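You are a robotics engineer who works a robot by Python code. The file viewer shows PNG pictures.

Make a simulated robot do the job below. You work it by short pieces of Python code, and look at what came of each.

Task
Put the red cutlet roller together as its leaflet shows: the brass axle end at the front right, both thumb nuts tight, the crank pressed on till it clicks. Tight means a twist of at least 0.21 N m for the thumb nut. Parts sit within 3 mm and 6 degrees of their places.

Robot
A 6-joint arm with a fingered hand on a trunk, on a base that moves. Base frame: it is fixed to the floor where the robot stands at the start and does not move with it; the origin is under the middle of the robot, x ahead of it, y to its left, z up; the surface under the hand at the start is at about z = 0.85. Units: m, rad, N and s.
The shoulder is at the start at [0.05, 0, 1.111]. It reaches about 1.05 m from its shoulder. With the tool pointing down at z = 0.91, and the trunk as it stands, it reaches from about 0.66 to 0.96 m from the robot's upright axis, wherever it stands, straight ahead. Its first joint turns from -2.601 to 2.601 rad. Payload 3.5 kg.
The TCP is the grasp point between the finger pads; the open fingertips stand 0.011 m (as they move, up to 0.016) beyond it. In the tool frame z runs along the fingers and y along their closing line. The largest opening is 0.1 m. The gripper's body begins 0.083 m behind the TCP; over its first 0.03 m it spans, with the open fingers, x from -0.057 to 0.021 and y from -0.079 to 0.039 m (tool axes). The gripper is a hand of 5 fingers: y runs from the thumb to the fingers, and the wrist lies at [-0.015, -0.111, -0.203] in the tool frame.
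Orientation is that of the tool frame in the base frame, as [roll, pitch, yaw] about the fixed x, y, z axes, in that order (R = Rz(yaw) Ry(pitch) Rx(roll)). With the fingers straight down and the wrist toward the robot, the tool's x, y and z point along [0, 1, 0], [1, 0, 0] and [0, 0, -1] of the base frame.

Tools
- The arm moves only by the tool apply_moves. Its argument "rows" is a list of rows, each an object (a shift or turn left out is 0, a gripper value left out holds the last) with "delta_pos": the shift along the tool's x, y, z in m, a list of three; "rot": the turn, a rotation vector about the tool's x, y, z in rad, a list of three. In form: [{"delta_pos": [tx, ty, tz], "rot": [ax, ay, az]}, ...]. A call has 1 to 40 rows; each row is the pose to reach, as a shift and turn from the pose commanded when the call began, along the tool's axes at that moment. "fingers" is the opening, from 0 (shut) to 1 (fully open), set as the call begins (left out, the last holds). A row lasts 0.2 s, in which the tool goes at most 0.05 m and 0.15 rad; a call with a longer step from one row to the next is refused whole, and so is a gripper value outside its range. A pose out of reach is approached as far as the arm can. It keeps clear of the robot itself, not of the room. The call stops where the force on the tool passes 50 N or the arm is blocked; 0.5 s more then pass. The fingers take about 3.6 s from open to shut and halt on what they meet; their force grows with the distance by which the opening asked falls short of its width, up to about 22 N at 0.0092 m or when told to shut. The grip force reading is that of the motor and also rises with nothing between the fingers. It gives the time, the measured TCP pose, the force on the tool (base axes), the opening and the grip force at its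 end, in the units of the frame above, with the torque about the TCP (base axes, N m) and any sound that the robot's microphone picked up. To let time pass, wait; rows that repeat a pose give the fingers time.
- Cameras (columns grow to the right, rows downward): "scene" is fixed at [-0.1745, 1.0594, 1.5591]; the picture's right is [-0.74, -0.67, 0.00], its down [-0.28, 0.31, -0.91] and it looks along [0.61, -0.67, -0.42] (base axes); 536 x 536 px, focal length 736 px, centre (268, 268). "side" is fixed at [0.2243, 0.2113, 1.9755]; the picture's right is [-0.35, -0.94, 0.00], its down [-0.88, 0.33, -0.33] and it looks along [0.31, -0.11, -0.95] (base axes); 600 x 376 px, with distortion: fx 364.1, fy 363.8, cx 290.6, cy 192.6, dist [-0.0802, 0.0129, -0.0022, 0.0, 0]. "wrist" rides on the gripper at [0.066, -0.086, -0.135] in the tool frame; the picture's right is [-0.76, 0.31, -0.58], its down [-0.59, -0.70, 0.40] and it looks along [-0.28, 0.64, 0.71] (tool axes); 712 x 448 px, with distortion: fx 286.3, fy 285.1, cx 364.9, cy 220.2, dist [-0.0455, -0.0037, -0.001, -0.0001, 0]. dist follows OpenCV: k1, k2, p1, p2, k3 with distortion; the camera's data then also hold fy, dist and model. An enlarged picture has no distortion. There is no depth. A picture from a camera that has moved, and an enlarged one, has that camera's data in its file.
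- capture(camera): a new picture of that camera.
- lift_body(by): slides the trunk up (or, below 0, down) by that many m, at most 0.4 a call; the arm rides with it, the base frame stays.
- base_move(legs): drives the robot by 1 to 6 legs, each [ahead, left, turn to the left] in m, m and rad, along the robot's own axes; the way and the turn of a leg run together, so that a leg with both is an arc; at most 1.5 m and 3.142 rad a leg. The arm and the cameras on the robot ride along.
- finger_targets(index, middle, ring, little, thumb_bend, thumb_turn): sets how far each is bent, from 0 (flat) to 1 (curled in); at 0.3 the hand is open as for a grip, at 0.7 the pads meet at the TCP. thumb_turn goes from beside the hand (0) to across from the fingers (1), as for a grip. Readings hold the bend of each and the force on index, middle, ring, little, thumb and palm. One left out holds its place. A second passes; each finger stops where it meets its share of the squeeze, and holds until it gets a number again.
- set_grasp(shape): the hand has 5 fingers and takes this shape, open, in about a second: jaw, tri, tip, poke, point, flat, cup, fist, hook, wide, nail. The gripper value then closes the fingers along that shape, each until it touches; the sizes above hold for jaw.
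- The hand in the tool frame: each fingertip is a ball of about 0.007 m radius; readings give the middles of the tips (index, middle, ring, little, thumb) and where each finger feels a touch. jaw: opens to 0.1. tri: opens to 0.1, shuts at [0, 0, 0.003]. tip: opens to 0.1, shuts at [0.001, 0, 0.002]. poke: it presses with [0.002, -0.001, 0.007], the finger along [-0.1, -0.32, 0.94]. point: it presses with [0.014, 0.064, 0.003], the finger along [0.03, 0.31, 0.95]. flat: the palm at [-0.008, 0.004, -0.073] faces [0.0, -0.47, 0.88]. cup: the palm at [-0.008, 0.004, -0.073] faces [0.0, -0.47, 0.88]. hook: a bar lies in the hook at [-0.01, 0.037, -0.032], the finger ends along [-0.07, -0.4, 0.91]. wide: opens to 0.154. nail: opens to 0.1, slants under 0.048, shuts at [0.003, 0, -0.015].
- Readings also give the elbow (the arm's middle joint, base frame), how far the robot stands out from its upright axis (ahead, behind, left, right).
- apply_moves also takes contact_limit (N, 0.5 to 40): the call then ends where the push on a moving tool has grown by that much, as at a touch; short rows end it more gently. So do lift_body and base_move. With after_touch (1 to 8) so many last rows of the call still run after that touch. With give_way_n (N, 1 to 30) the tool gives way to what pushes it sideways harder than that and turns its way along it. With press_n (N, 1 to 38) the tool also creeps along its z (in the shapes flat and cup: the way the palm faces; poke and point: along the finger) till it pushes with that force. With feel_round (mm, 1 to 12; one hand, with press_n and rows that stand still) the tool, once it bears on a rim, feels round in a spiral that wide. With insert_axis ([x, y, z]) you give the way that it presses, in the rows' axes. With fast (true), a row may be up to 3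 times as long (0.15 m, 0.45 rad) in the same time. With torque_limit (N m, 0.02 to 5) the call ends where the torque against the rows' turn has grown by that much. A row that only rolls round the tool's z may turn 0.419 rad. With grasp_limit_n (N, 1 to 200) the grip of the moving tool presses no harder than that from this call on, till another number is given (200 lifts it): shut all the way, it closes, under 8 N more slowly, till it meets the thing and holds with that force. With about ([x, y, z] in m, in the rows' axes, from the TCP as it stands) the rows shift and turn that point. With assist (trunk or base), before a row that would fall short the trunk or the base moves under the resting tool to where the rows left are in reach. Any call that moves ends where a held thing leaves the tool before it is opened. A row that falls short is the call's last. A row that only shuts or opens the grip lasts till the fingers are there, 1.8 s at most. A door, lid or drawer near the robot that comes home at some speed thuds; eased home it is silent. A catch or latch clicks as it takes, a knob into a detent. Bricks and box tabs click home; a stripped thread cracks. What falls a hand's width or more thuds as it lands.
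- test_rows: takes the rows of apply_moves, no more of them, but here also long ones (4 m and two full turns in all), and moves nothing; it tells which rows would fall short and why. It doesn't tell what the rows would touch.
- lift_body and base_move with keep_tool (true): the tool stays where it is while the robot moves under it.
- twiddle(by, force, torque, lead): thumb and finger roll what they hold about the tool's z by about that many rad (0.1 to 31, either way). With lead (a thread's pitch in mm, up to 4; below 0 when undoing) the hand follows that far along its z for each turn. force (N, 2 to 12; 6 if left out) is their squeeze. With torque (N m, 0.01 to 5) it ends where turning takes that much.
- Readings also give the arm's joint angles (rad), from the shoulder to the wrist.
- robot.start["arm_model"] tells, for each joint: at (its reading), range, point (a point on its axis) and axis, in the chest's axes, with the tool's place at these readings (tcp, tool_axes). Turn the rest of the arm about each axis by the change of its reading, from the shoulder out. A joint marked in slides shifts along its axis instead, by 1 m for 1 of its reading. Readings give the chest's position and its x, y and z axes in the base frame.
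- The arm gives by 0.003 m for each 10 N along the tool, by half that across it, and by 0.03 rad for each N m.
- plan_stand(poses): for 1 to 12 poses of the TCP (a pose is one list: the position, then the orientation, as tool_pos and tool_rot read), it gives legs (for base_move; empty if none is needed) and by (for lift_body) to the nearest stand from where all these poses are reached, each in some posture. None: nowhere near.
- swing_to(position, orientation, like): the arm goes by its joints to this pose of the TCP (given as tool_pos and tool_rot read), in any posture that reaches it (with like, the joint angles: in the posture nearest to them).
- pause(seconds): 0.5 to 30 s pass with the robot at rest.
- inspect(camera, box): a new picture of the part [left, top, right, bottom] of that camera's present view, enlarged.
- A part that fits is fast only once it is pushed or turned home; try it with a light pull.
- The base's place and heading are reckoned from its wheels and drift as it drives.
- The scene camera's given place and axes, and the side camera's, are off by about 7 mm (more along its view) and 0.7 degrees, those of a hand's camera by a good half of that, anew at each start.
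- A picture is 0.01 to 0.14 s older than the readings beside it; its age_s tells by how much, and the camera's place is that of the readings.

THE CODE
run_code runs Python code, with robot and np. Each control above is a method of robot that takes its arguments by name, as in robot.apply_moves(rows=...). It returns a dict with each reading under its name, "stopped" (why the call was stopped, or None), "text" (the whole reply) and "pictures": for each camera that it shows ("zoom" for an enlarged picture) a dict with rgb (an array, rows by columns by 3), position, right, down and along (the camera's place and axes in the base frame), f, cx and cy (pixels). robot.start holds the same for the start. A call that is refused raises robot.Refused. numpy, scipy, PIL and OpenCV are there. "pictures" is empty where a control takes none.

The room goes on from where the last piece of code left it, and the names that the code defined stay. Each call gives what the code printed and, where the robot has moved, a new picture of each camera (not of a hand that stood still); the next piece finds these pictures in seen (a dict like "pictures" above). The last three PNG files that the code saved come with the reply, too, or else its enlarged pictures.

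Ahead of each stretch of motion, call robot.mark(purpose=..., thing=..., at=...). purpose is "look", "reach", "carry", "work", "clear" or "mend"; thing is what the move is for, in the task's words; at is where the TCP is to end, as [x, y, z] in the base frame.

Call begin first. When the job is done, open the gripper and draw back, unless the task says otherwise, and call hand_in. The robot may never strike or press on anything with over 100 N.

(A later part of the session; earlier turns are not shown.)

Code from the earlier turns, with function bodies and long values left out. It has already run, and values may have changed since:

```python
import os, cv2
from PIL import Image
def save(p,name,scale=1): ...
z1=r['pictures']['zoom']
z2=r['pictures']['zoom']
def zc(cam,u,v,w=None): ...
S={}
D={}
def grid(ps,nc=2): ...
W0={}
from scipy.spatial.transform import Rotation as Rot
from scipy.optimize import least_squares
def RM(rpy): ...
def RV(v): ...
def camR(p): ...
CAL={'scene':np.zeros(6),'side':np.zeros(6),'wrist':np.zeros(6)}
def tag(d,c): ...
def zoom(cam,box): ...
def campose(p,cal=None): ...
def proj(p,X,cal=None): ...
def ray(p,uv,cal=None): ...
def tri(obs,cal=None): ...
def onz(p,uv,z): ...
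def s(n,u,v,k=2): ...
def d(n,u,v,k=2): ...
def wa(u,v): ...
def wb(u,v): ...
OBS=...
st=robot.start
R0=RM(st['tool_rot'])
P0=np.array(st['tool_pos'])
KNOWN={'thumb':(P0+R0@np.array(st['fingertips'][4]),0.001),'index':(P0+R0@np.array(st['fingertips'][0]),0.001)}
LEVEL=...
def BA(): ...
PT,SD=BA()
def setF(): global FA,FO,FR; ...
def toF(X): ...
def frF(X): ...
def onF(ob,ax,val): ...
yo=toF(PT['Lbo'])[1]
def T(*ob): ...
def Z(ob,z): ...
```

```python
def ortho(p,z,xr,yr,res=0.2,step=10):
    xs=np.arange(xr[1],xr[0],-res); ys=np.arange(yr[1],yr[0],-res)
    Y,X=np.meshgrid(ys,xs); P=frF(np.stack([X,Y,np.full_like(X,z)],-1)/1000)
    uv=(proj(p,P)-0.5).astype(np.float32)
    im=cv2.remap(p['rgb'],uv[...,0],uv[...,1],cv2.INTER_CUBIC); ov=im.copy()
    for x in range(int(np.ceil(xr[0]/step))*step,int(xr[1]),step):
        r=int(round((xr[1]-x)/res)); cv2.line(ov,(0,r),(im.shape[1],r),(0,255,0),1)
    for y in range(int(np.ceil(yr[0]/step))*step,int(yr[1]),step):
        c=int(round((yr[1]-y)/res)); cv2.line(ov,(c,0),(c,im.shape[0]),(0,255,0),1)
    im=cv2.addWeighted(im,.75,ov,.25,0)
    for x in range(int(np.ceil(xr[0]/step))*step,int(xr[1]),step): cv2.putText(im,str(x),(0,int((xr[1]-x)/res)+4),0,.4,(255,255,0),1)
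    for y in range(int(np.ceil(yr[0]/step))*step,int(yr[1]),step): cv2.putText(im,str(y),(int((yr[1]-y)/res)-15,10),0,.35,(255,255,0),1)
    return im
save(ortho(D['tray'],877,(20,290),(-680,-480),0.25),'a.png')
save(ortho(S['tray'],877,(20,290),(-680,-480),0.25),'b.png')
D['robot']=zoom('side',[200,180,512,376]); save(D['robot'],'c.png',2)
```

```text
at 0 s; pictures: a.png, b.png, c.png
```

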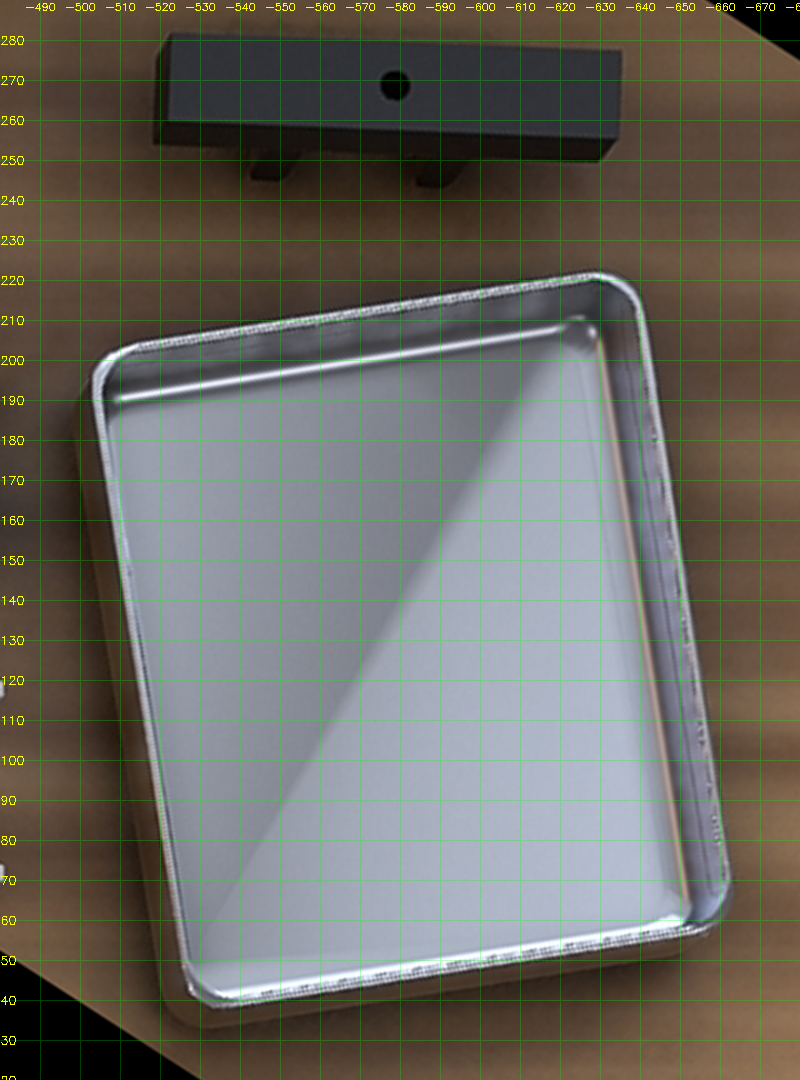

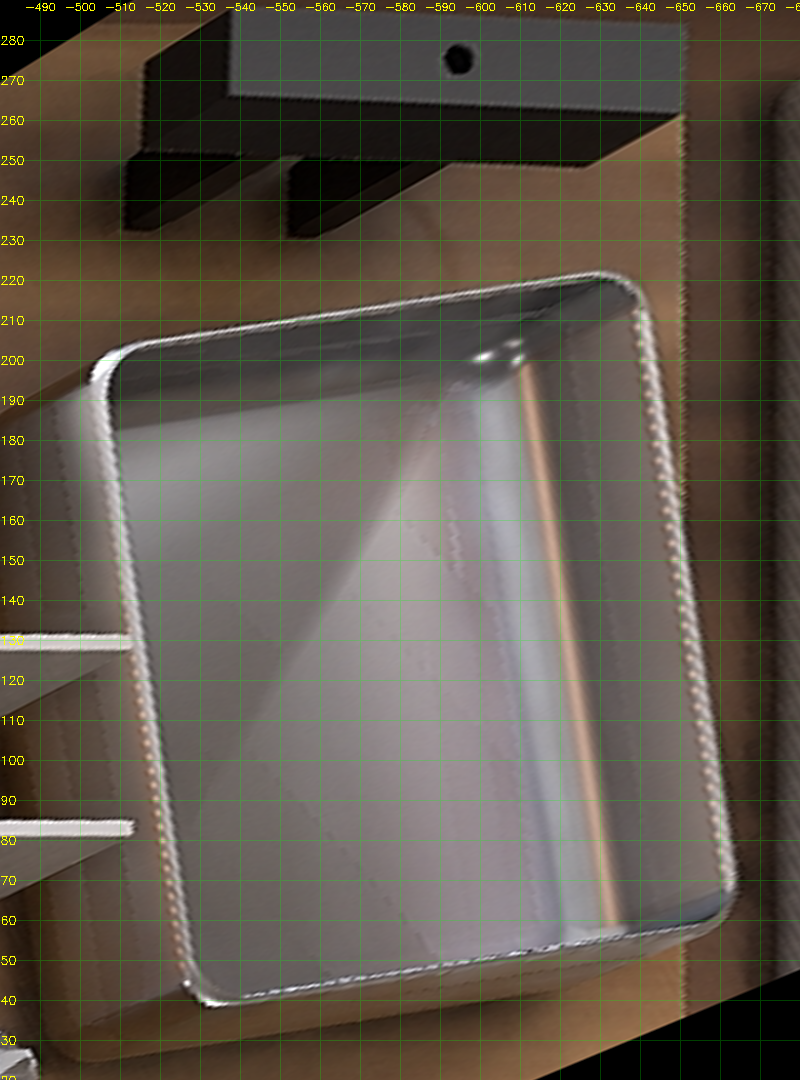

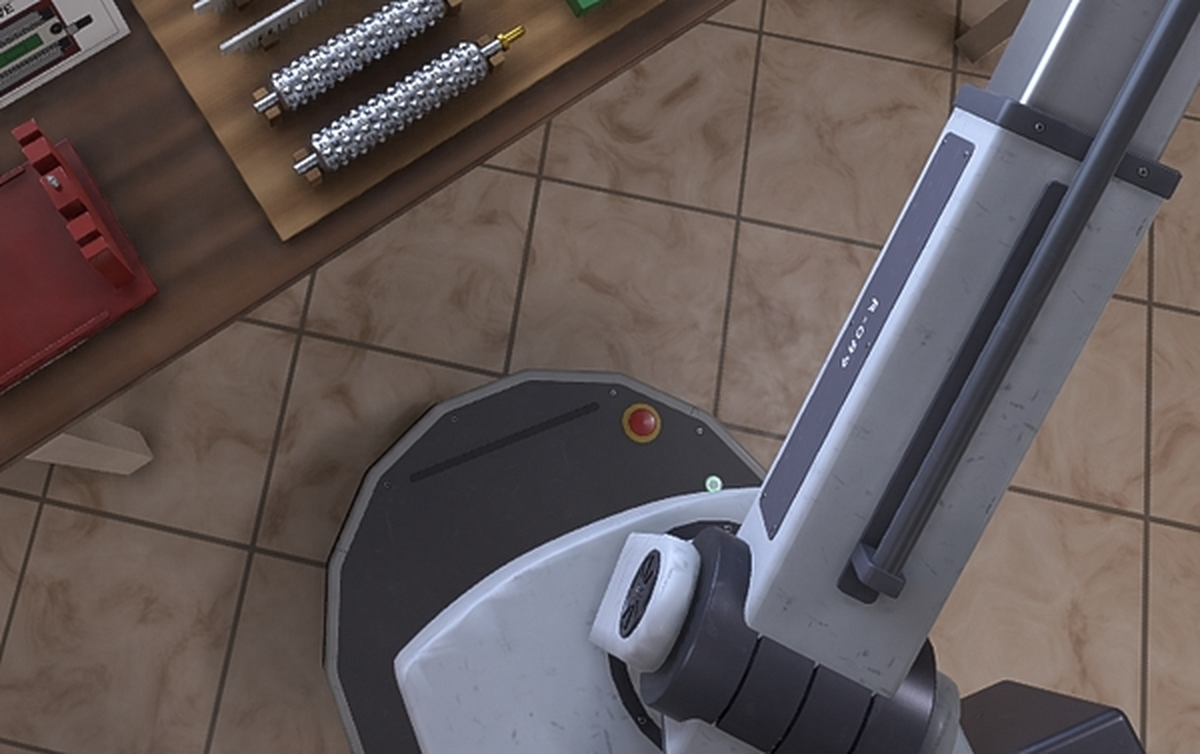

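```python
import time
from scipy.spatial.transform import Slerp
AM=robot.start['arm_model']
ODO=np.zeros(4)   # true = Rz(ODO[3]) * reported + ODO[:3]
def rep2F(P,R):
    Q=RV([0,0,ODO[3]]); return toF(Q@np.asarray(P)+ODO[:3])*1000, FR.T@Q@R
def F2rep(p,R=np.eye(3)):
    Q=RV([0,0,ODO[3]]); return Q.T@(frF(np.asarray(p,float)/1000)-ODO[:3]), Q.T@FR@R
def down(th,tx=0,ty=0):
    t=np.radians(th); R=np.array([[-np.sin(t),np.cos(t),0],[np.cos(t),np.sin(t),0],[0,0,-1]]).T
    return R@RV(np.radians([tx,ty,0]))
LAST=robot.start; CMD=[P0.copy(),R0.copy()]; LOG=[]
def meas(r=None):
    r=r or LAST; return rep2F(r['tool_pos'],RM(r['tool_rot']))
def cmdF(): return rep2F(*CMD)
def ypr(R):
    th=np.degrees(np.arctan2(R[1,1],R[0,1])); return np.r_[th,np.degrees(Rot.from_matrix(down(th).T@R).as_rotvec())[:2]]
def rep(r,full=False):
    global LAST; LAST=r; LOG.append({k:v for k,v in r.items() if k!='pictures'})
    p,R=meas(r)
    print('t',r['time_s'],'stop:',r['stopped'],'| F pos',np.round(p,1),'ypr',np.round(ypr(R),2),'| force',np.round(np.array(r['force'])@FR,1),'tq',np.round(np.array(r['wrist_torque'])@FR,3),'open',r['opening'],'grip',r['grasp_force'],r['finger forces'])
    ex={k:v for k,v in r.items() if k not in robot.start}
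    if ex: print('   ',ex)
    if full: print(r['text'])
    return r
def sync(): CMD[0]=np.array(LAST['tool_pos']); CMD[1]=RM(LAST['tool_rot'])
def path(wps,v=42,w=0.13,blend=30,acc=14,vend=None):
    # wps: list of (pos mm in F, R); rounded corners, eased ends
    p0,Rs=cmdF(); P=[p0]+[np.asarray(a,float) for a,_ in wps]; Rr=[Rs]
    for _,b in wps: Rr.append(Rr[-1] if b is None else b)
    L=[max(np.linalg.norm(P[i+1]-P[i]),Rot.from_matrix(Rr[i].T@Rr[i+1]).magnitude()*v/w,1e-3) for i in range(len(P)-1)]
    c=np.r_[0,np.cumsum(L)]; sl=Slerp(c,Rot.from_matrix(np.array(Rr))); P=np.array(P)
    def lin(t): t=min(max(t,0),c[-1]); return np.array([np.interp(t,c,P[:,k]) for k in range(3)]),sl(t)
    def at(t):
        for i in range(1,len(c)-1):
            b=min(blend,L[i-1]*.5,L[i]*.5)
            if abs(t-c[i])<b:
                u=(t-c[i]+b)/(2*b); (a,Ra),(m,Rm),(e,Re)=lin(c[i]-b),lin(c[i]),lin(c[i]+b)
                rv=(1-u)**2*(Rm.inv()*Ra).as_rotvec()+u*u*(Rm.inv()*Re).as_rotvec()
                return (1-u)**2*a+2*u*(1-u)*m+u*u*e,(Rm*Rot.from_rotvec(rv)).as_matrix()
        a,Ra=lin(t); return a,Ra.as_matrix()
    n=1
    while True:
        st=np.array([min(v,acc*(i+1),(vend or acc)*(n-i)) for i in range(n)],float)
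        if st.sum()>=c[-1]: break
        n+=1
    return [at(t) for t in np.cumsum(st)/st.sum()*c[-1]]
def torows(poses):
    rows=[]
    for p,R in poses:
        P,Rw=F2rep(p,R); rows.append({'delta_pos':[float(x) for x in CMD[1].T@(P-CMD[0])],'rot':[float(x) for x in Rot.from_matrix(CMD[1].T@Rw).as_rotvec()]})
    return rows
def run(poses,hold=0,full=False,**kw):
    poses=list(poses)+[poses[-1]]*hold
    r=robot.apply_moves(rows=torows(poses),**kw); rep(r,full)
    for c,p in r['pictures'].items(): p['cam']=c
    if r['stopped'] or 'press_n' in kw or 'give_way_n' in kw: sync()
    else:
        CMD[0],CMD[1]=F2rep(*poses[-1])
        if np.linalg.norm(CMD[0]-r['tool_pos'])>0.004: print('   NOTE: off the aim by',np.round(meas()[0]-poses[-1][0],1)); print(r['text'][:400])
    return r
def go(wps,hold=0,full=False,pk={},**kw): return run(path(wps,**pk),hold,full,**kw)
def mark(purpose,thing,p): robot.mark(purpose=purpose,thing=thing,at=[float(x) for x in F2rep(p)[0]])
def test(wps,pk={}):
    ps=path(wps,**pk); print(len(ps),'rows:',robot.test_rows(rows=torows(ps))['text'])
def shoulder():
    return rep2F(np.array(LAST['chest position'])+np.array(LAST['chest axes']).T@np.array(AM['point'][1]),np.eye(3))[0]
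def reach(p,R,sh=None):
    sh=shoulder() if sh is None else np.asarray(sh,float)
    w=np.asarray(p)+R@np.array([-15,-111,-203.]); a=w-sh; L=np.linalg.norm(a)
    return round(L),round(np.degrees(np.arccos(a@R@np.array([0,.601,.799])/L)))
print(shoulder(),np.linalg.norm(np.array(AM['point'][5])-AM['point'][1])-AM['at'][3], meas())
print(reach([130,-583,870],down(-81)),reach([0,0,870],down(0)))
test([([130,-583,960],down(-81)),([130,-583,865],None)])
print('table back edge',Z(d('crank',0,358),.853),Z(d('crank',650,0),.853))
S['win']=zc('scene',290,205,120); D['win']=zc('side',370,40,120)
save(grid([S['win'],D['win']]),'a.png',1.3)
```

```text
[-524.8572 -324.0862 1110.9409] 0.47991520081507466 (array([ -77.5562, -890.6572, 1219.7   ]), array([[ 0.2129,  0.9771, -0.0004],
       [ 0.9771, -0.2129,  0.0011],
       [ 0.001 , -0.0006, -1.    ]]))
(642, 74) (518, 57)
16 rows: every row is in reach
fingertips at the last pose, as now bent (base frame): [[0.772, -0.162, 0.865], [0.757, -0.17, 0.861], [0.741, -0.177, 0.865], [0.726, -0.178, 0.886], [0.725, -0.059, 0.862]]
table back edge [ 351.3 -239.4  853. ] [ 351.3 -419.4  853. ]
at 0 s; pictures: scene, wrist, side, a.png
```

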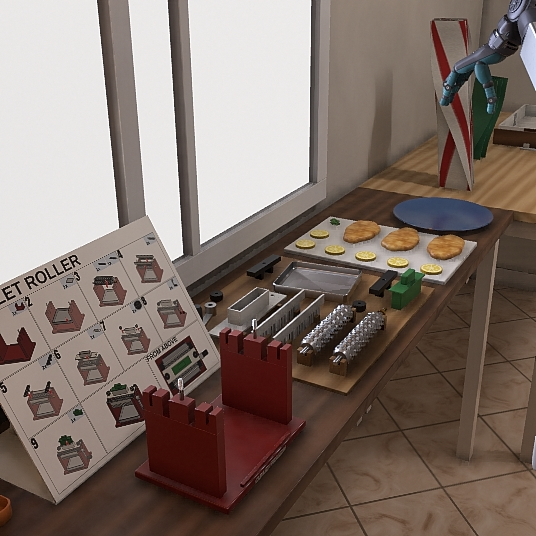

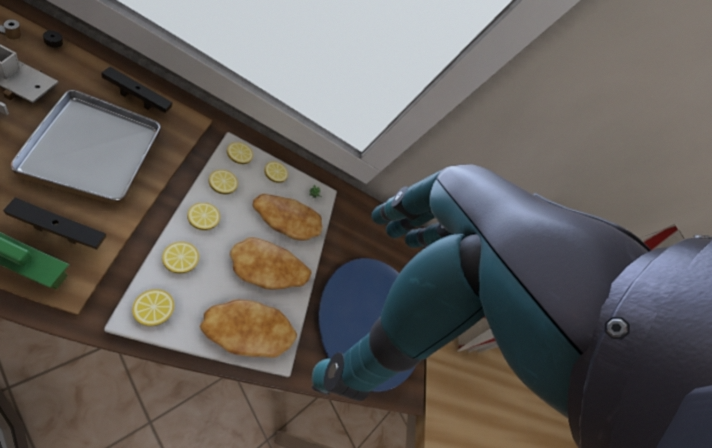

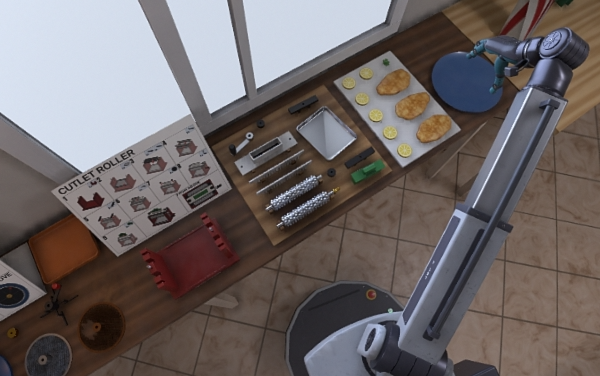

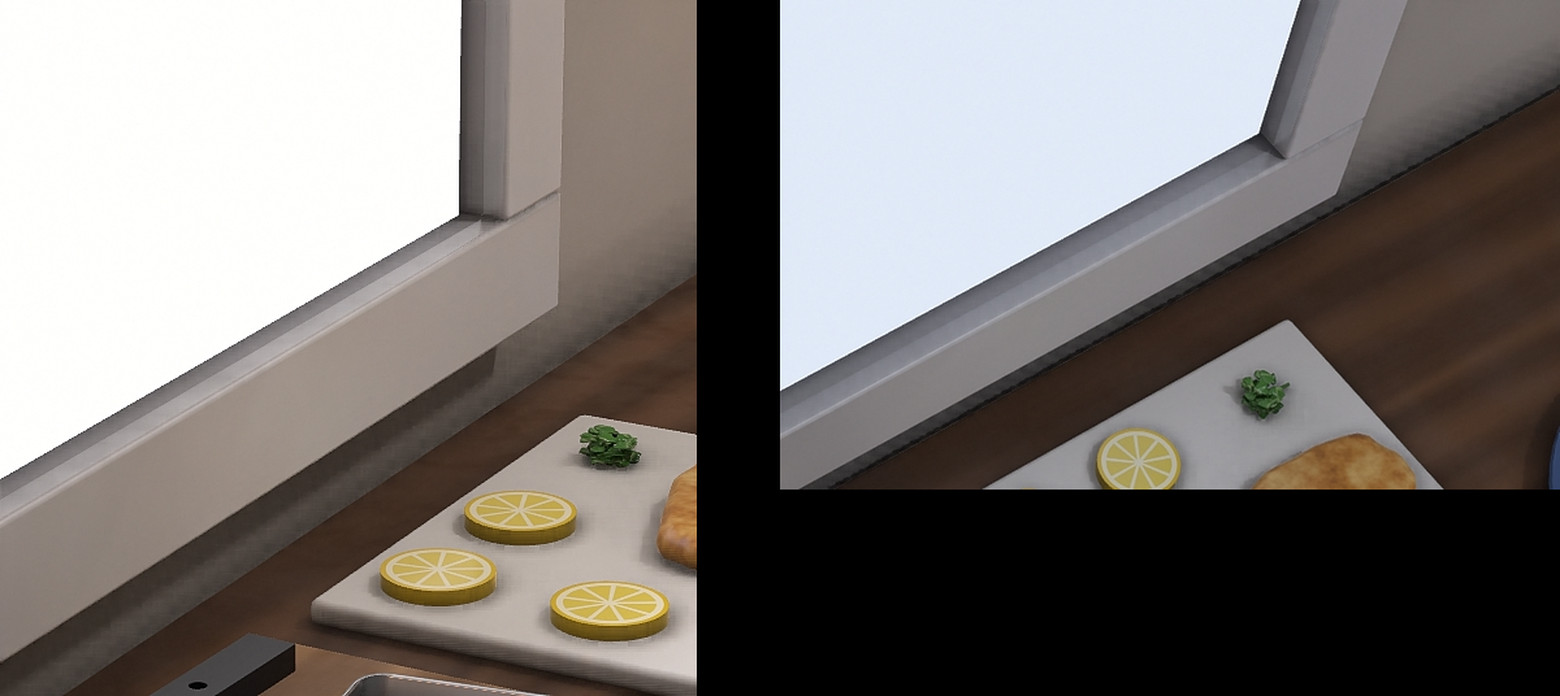

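```python
print('window frame',T(s('win',558,192,1.3),d('win',582,121,1.3)),T(s('win',558,304,1.3),d('win',558,193,1.3)))
TR=np.array([130,-583.2,0]); Rt=down(-81)
mark('reach','tray',[134,-584,866])
r=rep(robot.set_grasp(shape='wide')); print(r['fingertips'],r['bend'])
pg=TR+Rt@np.array([4,1,0])
r=go([(pg+[0,0,985],Rt),(pg+[0,0,925],None)],full=True)
```

```text
window frame (array([  341.1, -1058.3,   947.9]), np.float64(0.4)) (array([  340.9, -1060.5,   890.4]), np.float64(0.3))
t 0.9 stop: None | F pos [ -77.8 -890.4 1219.8] ypr [-12.29  -0.09   0.17] | force [0.5 0.6 0.1] tq [ 0.041  0.001 -0.02 ] open 0.1528 grip 0.1 [0.0, 0.1, 0.1, 0.0, 0.0, 0.0]
[[0.0064, 0.0821, -0.0186], [-0.0115, 0.0841, -0.0158], [-0.0282, 0.0817, -0.0158], [-0.0465, 0.0727, -0.0379], [0.0001, -0.0843, -0.0116]] [0.11, 0.13, 0.12, 0.01, 0.0, 1.0]
t 4.3 stop: None | F pos [ 134.6 -583.1  924.1] ypr [-80.93  -0.15  -0.06] | force [-1.   0.  -0.2] tq [-0.002 -0.01  -0.03 ] open 0.1539 grip 0.0 [0.0, 0.0, 0.1, 0.0, 0.1, 0.0]
    {"joints allow a turn about the tool's z of": [1.047, -3.142]}
time_s: 4.3
tool_pos: [0.7498, -0.1125, 0.9241]
tool_rot: [3.139, 0.001, 0.372]
force: [-1.0, -0.2, -0.2]
wrist_torque: [0.0, -0.01, -0.03]
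opening: 0.1539
grasp_force: 0.0
shape: wide
bend: [0.11, 0.13, 0.09, 0.0, 0.0, 1.0]
finger forces: [0.0, 0.0, 0.1, 0.0, 0.1, 0.0]
fingertips: [[0.0058, 0.0818, -0.02], [-0.0115, 0.0841, -0.0158], [-0.0276, 0.0849, -0.0198], [-0.0469, 0.0771, -0.0426], [-0.0005, -0.0854, -0.0141]]
joint angles: [0.021, 1.597, 0.0, 0.168, -0.607, -1.361, 1.237]
elbow: [0.5967, -0.0121, 1.1255]
joints allow a turn about the tool's z of: [1.047, -3.142]
trunk travel left (down, up): [-0.606, 0.104]
robot x, y, heading: [-0.0016, -0.0014, -0.001]
stands out: [0.796, 0.31, 0.31, 0.31]
chest position: [0.0003, 0.0009, 1.1109]
chest axes: [[1.0, 0.0001, 0.0004], [-0.0001, 1.0, -0.0006], [-0.0004, 0.0006, 1.0]]
at 4 s; pictures: scene, wrist, side
```

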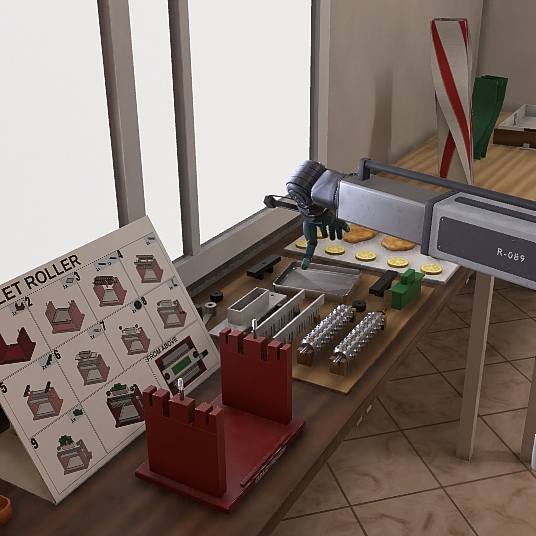

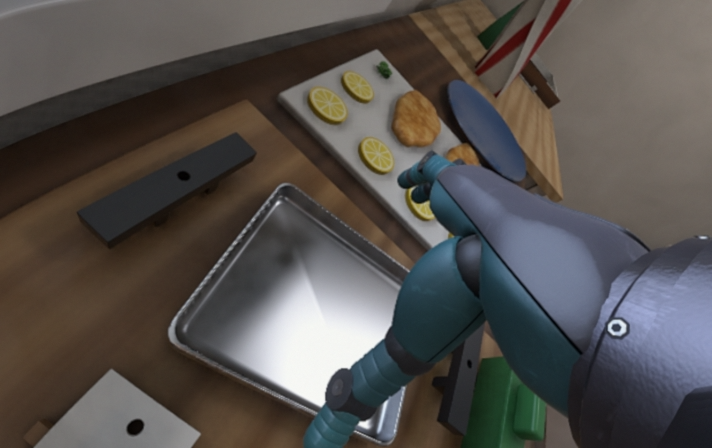

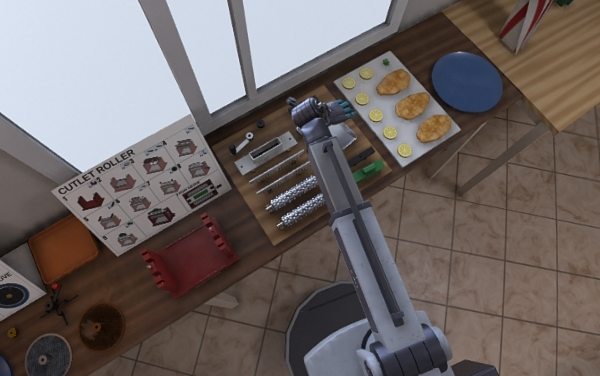

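```python
FULL={c:dict(robot.start['pictures'][c],cam=c) for c in ['scene','side']}
def Wd(p): return frF(np.asarray(p,float)/1000)
def fixw(p):
    # wrist picture: from reported to true axes
    if p['cam']=='wrist' and '_fx' not in p:
        Q=RV([0,0,ODO[3]]); p['_rep']=(np.array(p['position']),camR(p)); p['position']=Q@p['_rep'][0]+ODO[:3]; p['_R']=Q@p['_rep'][1]; p['_fx']=1
    return p
def cap(cam):
    p=robot.capture(camera=cam)['pictures'][cam]; p['cam']=cam; return fixw(p)
SZ={'scene':(536,536),'side':(600,376),'wrist':(712,448)}
def look(cam,pF,w=None):
    base=FULL[cam] if cam!='wrist' else cap('wrist'); u,v=proj(base,Wd(pF)); W,H=SZ[cam]; w=w or W/6; h=w*H/W
    u=np.clip(u,w/2,W-w/2); v=np.clip(v,h/2,H-h/2); return fixw(zoom(cam,[u-w/2,v-h/2,u+w/2,v+h/2]))
def tips(r=None):
    r=r or LAST; p,R=meas(r); return p+np.array(r['fingertips'])*1000@R.T
def draw(p,k=2,pts=(),lines=(),tp=False,col=(0,255,0)):
    im=np.ascontiguousarray(np.array(Image.fromarray(p['rgb']).resize((int(p['rgb'].shape[1]*k),int(p['rgb'].shape[0]*k)),Image.LANCZOS)))
    px=lambda X: tuple(int(round(x*16)) for x in np.clip(proj(p,Wd(X))*k-.5,-2e4,2e4))
    if tp:
        for t in tips():
            dist=np.linalg.norm(Wd(t)-campose(p)[0]); cv2.circle(im,px(t),int(16*k*p['f']*.007/dist),(255,255,0),1,cv2.LINE_AA,4)
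    for X in pts: cv2.circle(im,px(X),40,col,1,cv2.LINE_AA,4)
    for L in lines:
        for a,b in zip(L[:-1],L[1:]): cv2.line(im,px(a),px(b),col,1,cv2.LINE_AA,4)
    return im
S['h1']=look('scene',[140,-560,960],110); D['h1']=look('side',[150,-560,960],100); W0['h1a']=look('wrist',[240,-650,880],400); W0['h1b']=look('wrist',[130,-500,880],500)
kp=[toF(PT[n])*1000 for n in ['capF','capFbl','capFbr','chR','chfr','lem2','lem3','capN']]
save(draw(S['h1'],tp=True),'a.png');save(draw(D['h1'],tp=True),'b.png');save(grid([draw(W0['h1a'],1.5,kp,tp=True),draw(W0['h1b'],1.5,kp,tp=True)],1),'c.png')
print(tips()); H1=LAST
```

```text
[[ 153.248  -662.8717  944.3062]
 [ 136.5243 -667.8809  940.1295]
 [ 120.7539 -671.1974  944.1476]
 [ 100.479  -666.4747  966.9466]
 [ 120.6719 -498.7708  937.979 ]]
at 4 s; pictures: a.png, b.png, c.png
```

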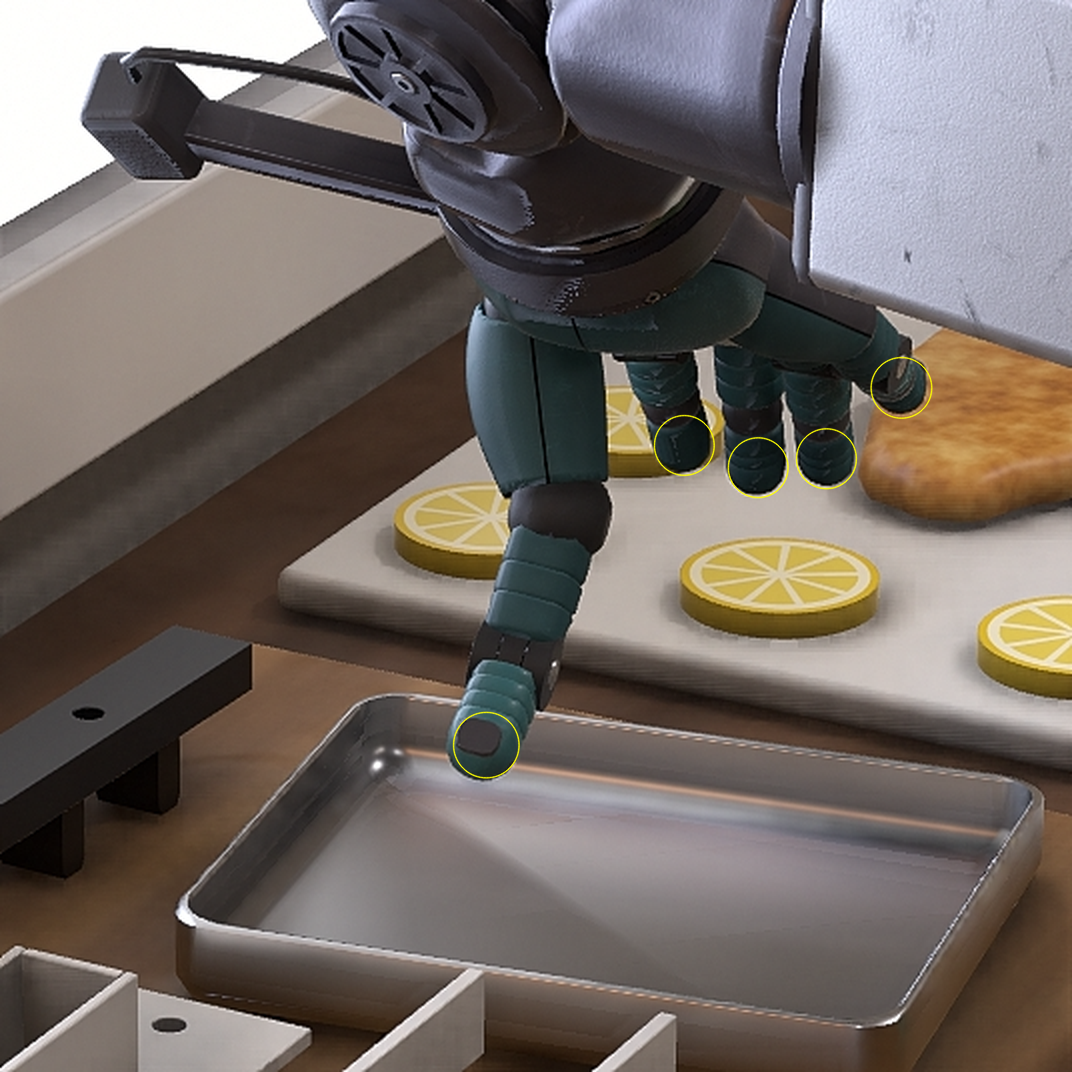

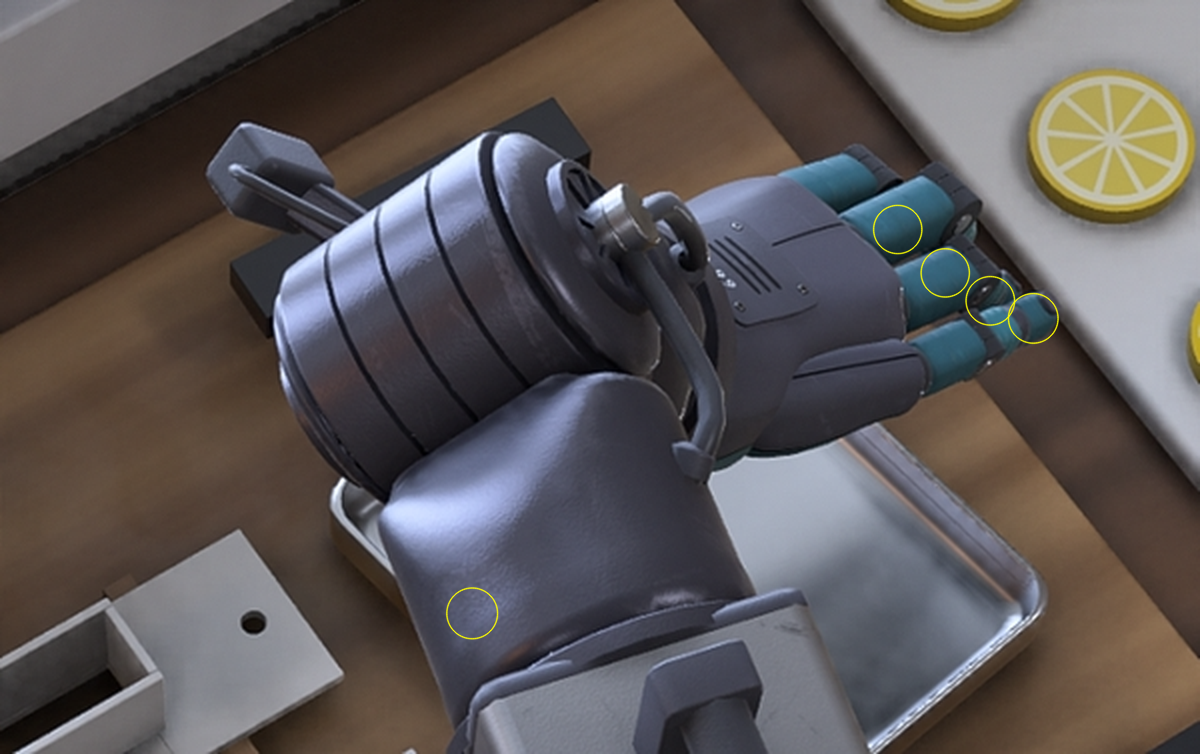

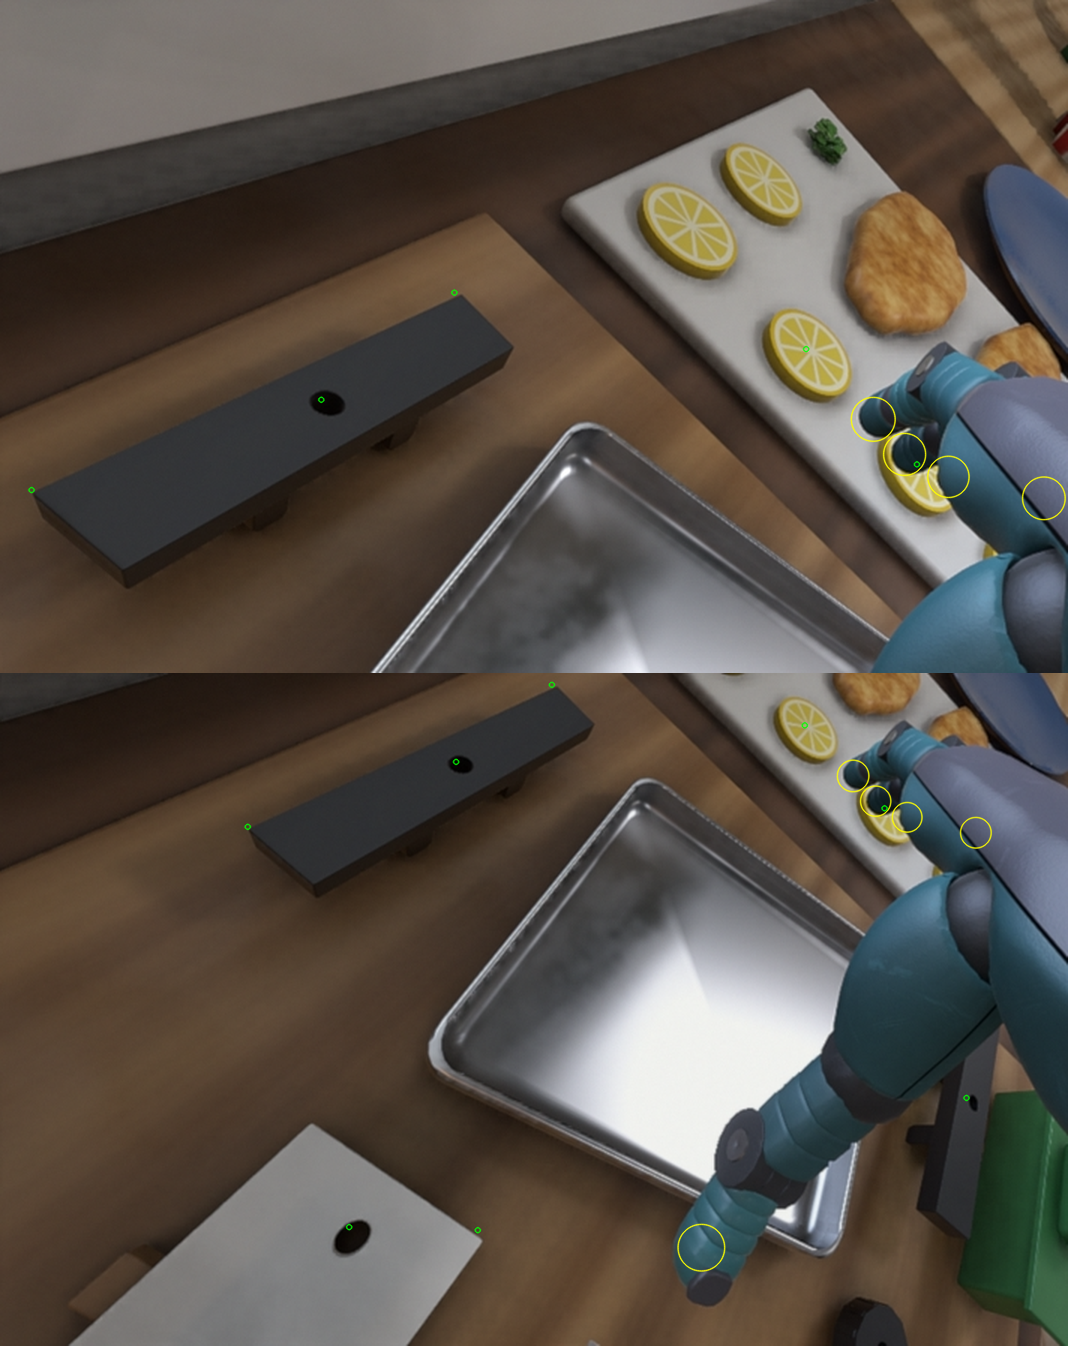

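```python
_tri=tri
def addtips(tagn,r,obs,sg=0.0006):
    tp=tips(r)
    for i,ob in obs.items():
        OBS[tagn+str(i)]=ob; KNOWN[tagn+str(i)]=(Wd(tp[i]),sg)
addtips('h1_',H1,{4:[s('h1',482,745)],0:[s('h1',683,445)],1:[s('h1',756,466)],2:[s('h1',826,458)],3:[s('h1',900,387),d('h1',1036,317)]})
for n,uv in dict(capF=(327,402),capFbl=(34,493),capFbr=(460,294),lem2=(808,351)).items(): OBS[n].append((W0['h1a'],np.array(uv)/1.5))
for n,uv in dict(chR=(352,564),chfr=(482,567),capN=(973,429)).items(): OBS[n].append((W0['h1b'],np.array(uv)/1.5))
Rt=down(-81,1.5)
pg=TR+down(-81)@np.array([4,0.5,0])
r=go([(pg+[0,0,885],Rt)])
r=go([(pg+[0,0,863],Rt)],contact_limit=5)
print(tips())
r=run([cmdF()],hold=3,fingers=0.75,grasp_limit_n=12,full=True)
print(tips())
a=look('scene',[130,-583,890],110); b=look('wrist',[130,-583,880],500)
save(draw(a,tp=True),'a.png');save(draw(b,1.5),'b.png')
```

```text
t 5.3 stop: None | F pos [ 134.6 -582.5  884.8] ypr [-81.05   1.24  -0.06] | force [ 0.7 -0.5 -0.7] tq [-0.022 -0.006 -0.02 ] open 0.1539 grip 0.1 [0.0, 0.1, 0.0, 0.0, 0.0, 0.0]
    {"joints allow a turn about the tool's z of": [1.222, -3.316]}
t 6.5 stop: None | F pos [ 134.2 -582.1  864. ] ypr [-81.05   1.29  -0.17] | force [-0.1 -0.3  1.9] tq [ 0.115  0.057 -0.02 ] open 0.1539 grip 0.2 [0.1, 0.0, 0.0, 0.0, 1.6, 0.1]
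    {'touch': [None, None, None, None, [-0.0005, -0.0733, -0.0126]], "joints allow a turn about the tool's z of": [1.222, -3.316]}
[[ 152.8019 -662.3739  882.1295]
 [ 136.0432 -667.2459  877.9305]
 [ 120.2898 -670.6289  881.9597]
 [ 100.1597 -666.4276  904.9879]
 [ 120.5374 -498.103   880.0271]]
t 8.1 stop: None | F pos [ 135.5 -582.4  866. ] ypr [-81.16   1.75  -0.  ] | force [-0.3 -0.4  6.7] tq [0.16  0.078 0.   ] open 0.1437 grip 4.7 [2.5, 0.5, 1.2, 0.0, 5.3, 0.0]
    {'mean force': [0.54, -0.74, 6.0], 'touch': [[0.0065, 0.0667, -0.0155], [-0.011, 0.0675, -0.0162], [-0.0279, 0.067, -0.0163], None, [-0.0013, -0.0728, -0.011]], "joints allow a turn about the tool's z of": [1.222, -3.316]}
time_s: 8.1
tool_pos: [0.7505, -0.1117, 0.866]
tool_rot: [-3.111, 0.0, 0.368]
force: [-0.2, -0.5, 6.7]
mean force: [0.54, -0.74, 6.0]
wrist_torque: [0.14, 0.11, 0.0]
opening: 0.1437
grasp_force: 4.7
shape: wide
bend: [0.18, 0.2, 0.17, 0.15, 0.0, 1.0]
finger forces: [2.5, 0.5, 1.2, 0.0, 5.3, 0.0]
fingertips: [[0.0059, 0.0745, -0.014], [-0.0114, 0.0752, -0.0079], [-0.028, 0.0764, -0.011], [-0.0444, 0.0652, -0.0283], [-0.0005, -0.0827, -0.0123]]
touch: [[0.0065, 0.0667, -0.0155], [-0.011, 0.0675, -0.0162], [-0.0279, 0.067, -0.0163], -, [-0.0013, -0.0728, -0.011]]
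joint angles: [0.031, 1.511, 0.0, 0.171, -0.586, -1.293, 1.271]
elbow: [0.598, -0.0159, 1.0767]
joints allow a turn about the tool's z of: [1.222, -3.316]
trunk travel left (down, up): [-0.606, 0.104]
robot x, y, heading: [-0.0016, -0.0014, -0.001]
stands out: [0.795, 0.31, 0.31, 0.31]
chest position: [-0.0002, 0.0009, 1.1109]
chest axes: [[1.0, 0.0, 0.0009], [0.0, 1.0, -0.0005], [-0.0009, 0.0005, 1.0]]
[[ 152.808  -655.5269  877.7147]
 [ 135.7923 -658.6921  871.5961]
 [ 119.5883 -662.5216  874.6579]
 [ 101.7443 -654.5025  892.2924]
 [ 122.3334 -501.1983  880.8239]]
at 8 s; pictures: scene, wrist, side, a.png, b.png
```

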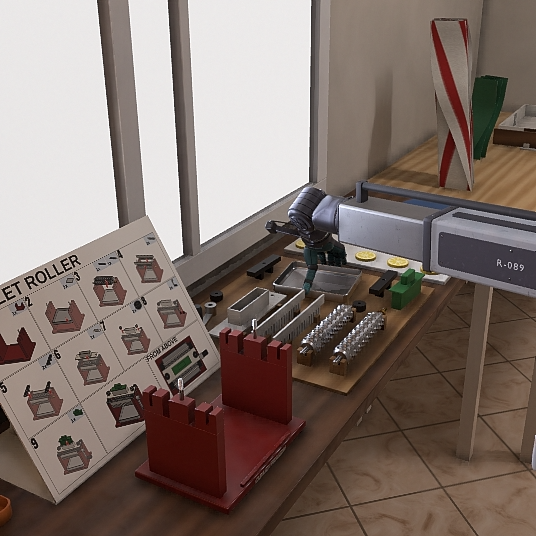

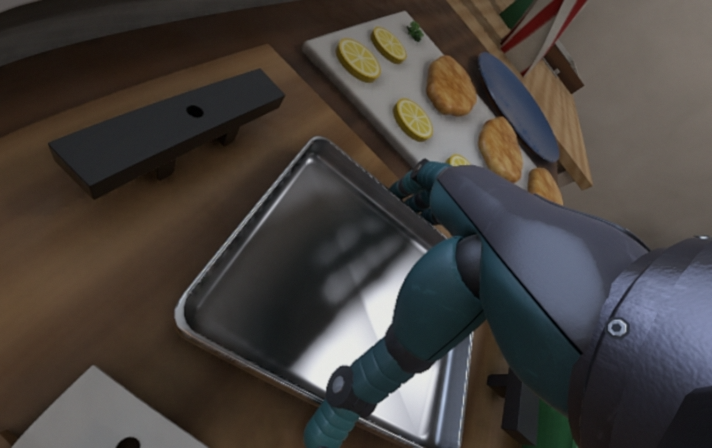

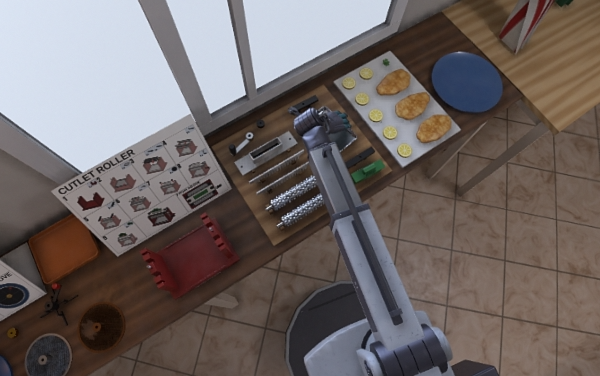

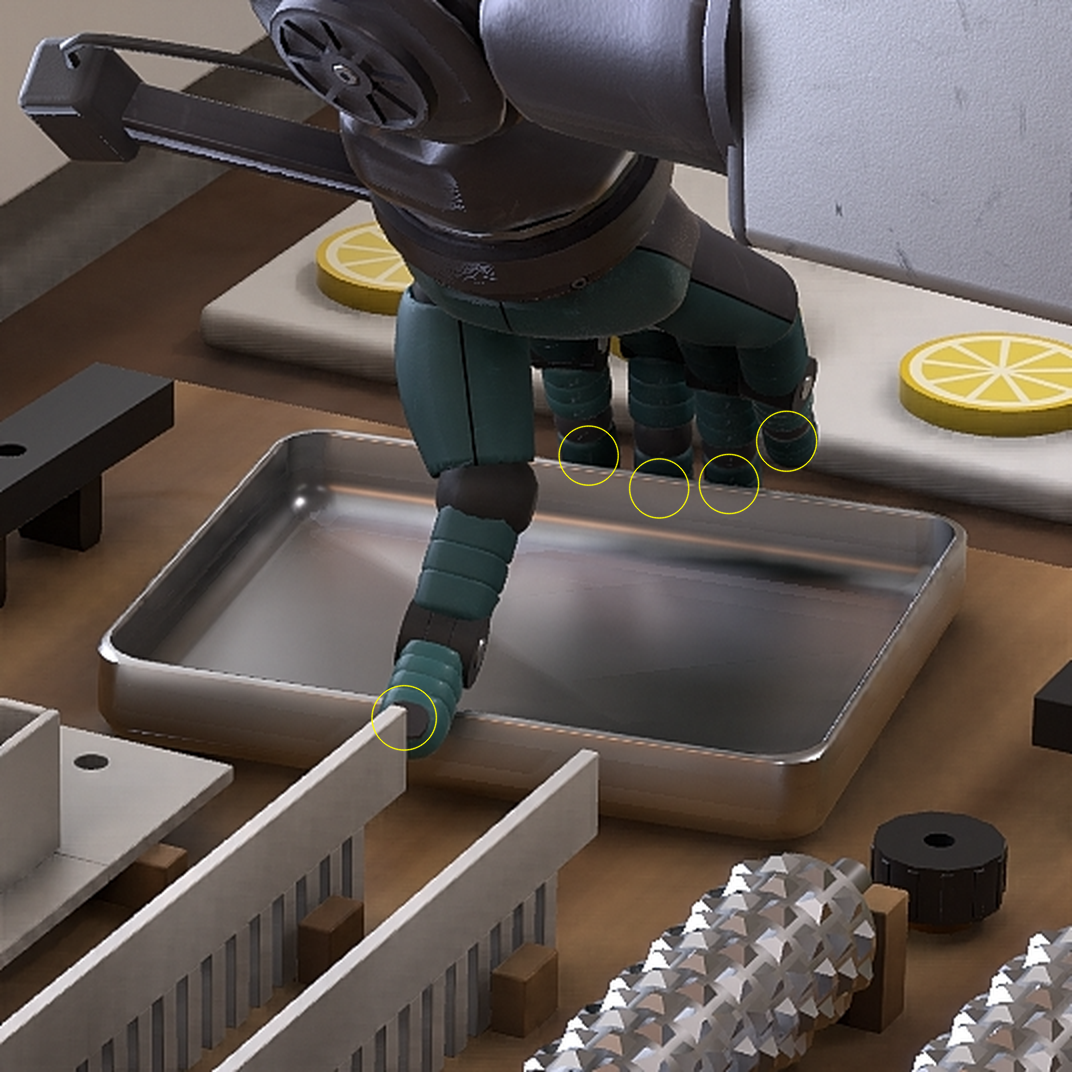

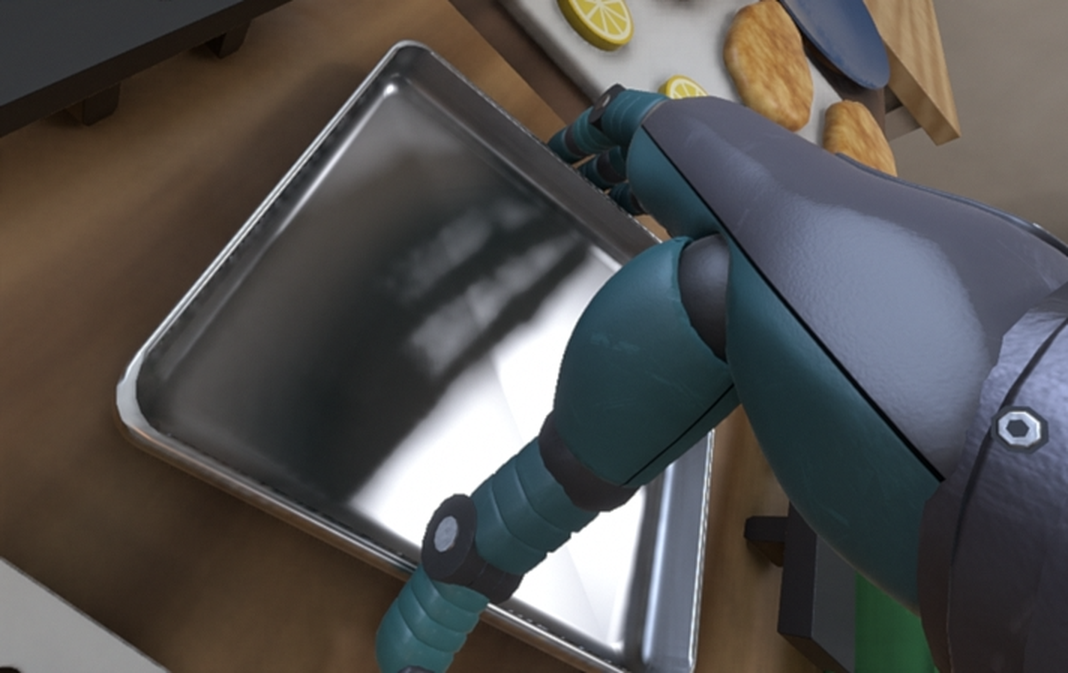

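```python
S['t2']=a; W0['t2']=b
p,R=meas()
def toTool(X): p,R=meas(); return (np.asarray(X)-p)@R
def onTool(ob,ax,val):
    o,dd=ray(*ob); p,R=meas(); o=toTool(toF(o)*1000); dd=dd@FR@R; return o+dd*(val-o[ax])/dd[ax]
print('thumb screw',onTool((b,np.array([447,533])/1.5),0,5.5))
print('index pip',onTool((b,np.array([606,107])/1.5),0,14))
c=look('scene',[130,-520,880],60); e=look('wrist',tips()[4],200); f=look('wrist',tips()[0],120)
save(ortho(a,877,(20,240),(-680,-480),0.25),'a.png'); save(draw(c,tp=True),'b.png'); save(grid([draw(e,1.4,tp=True),draw(f,1.4,tp=True)],1),'c.png')
print(robot.capture(camera='side')['text'])
```

```text
thumb screw [  5.5    -65.1526 -29.4431]
index pip [ 14.      53.873  -53.5513]
taken
at 8 s; pictures: a.png, b.png, c.png
```

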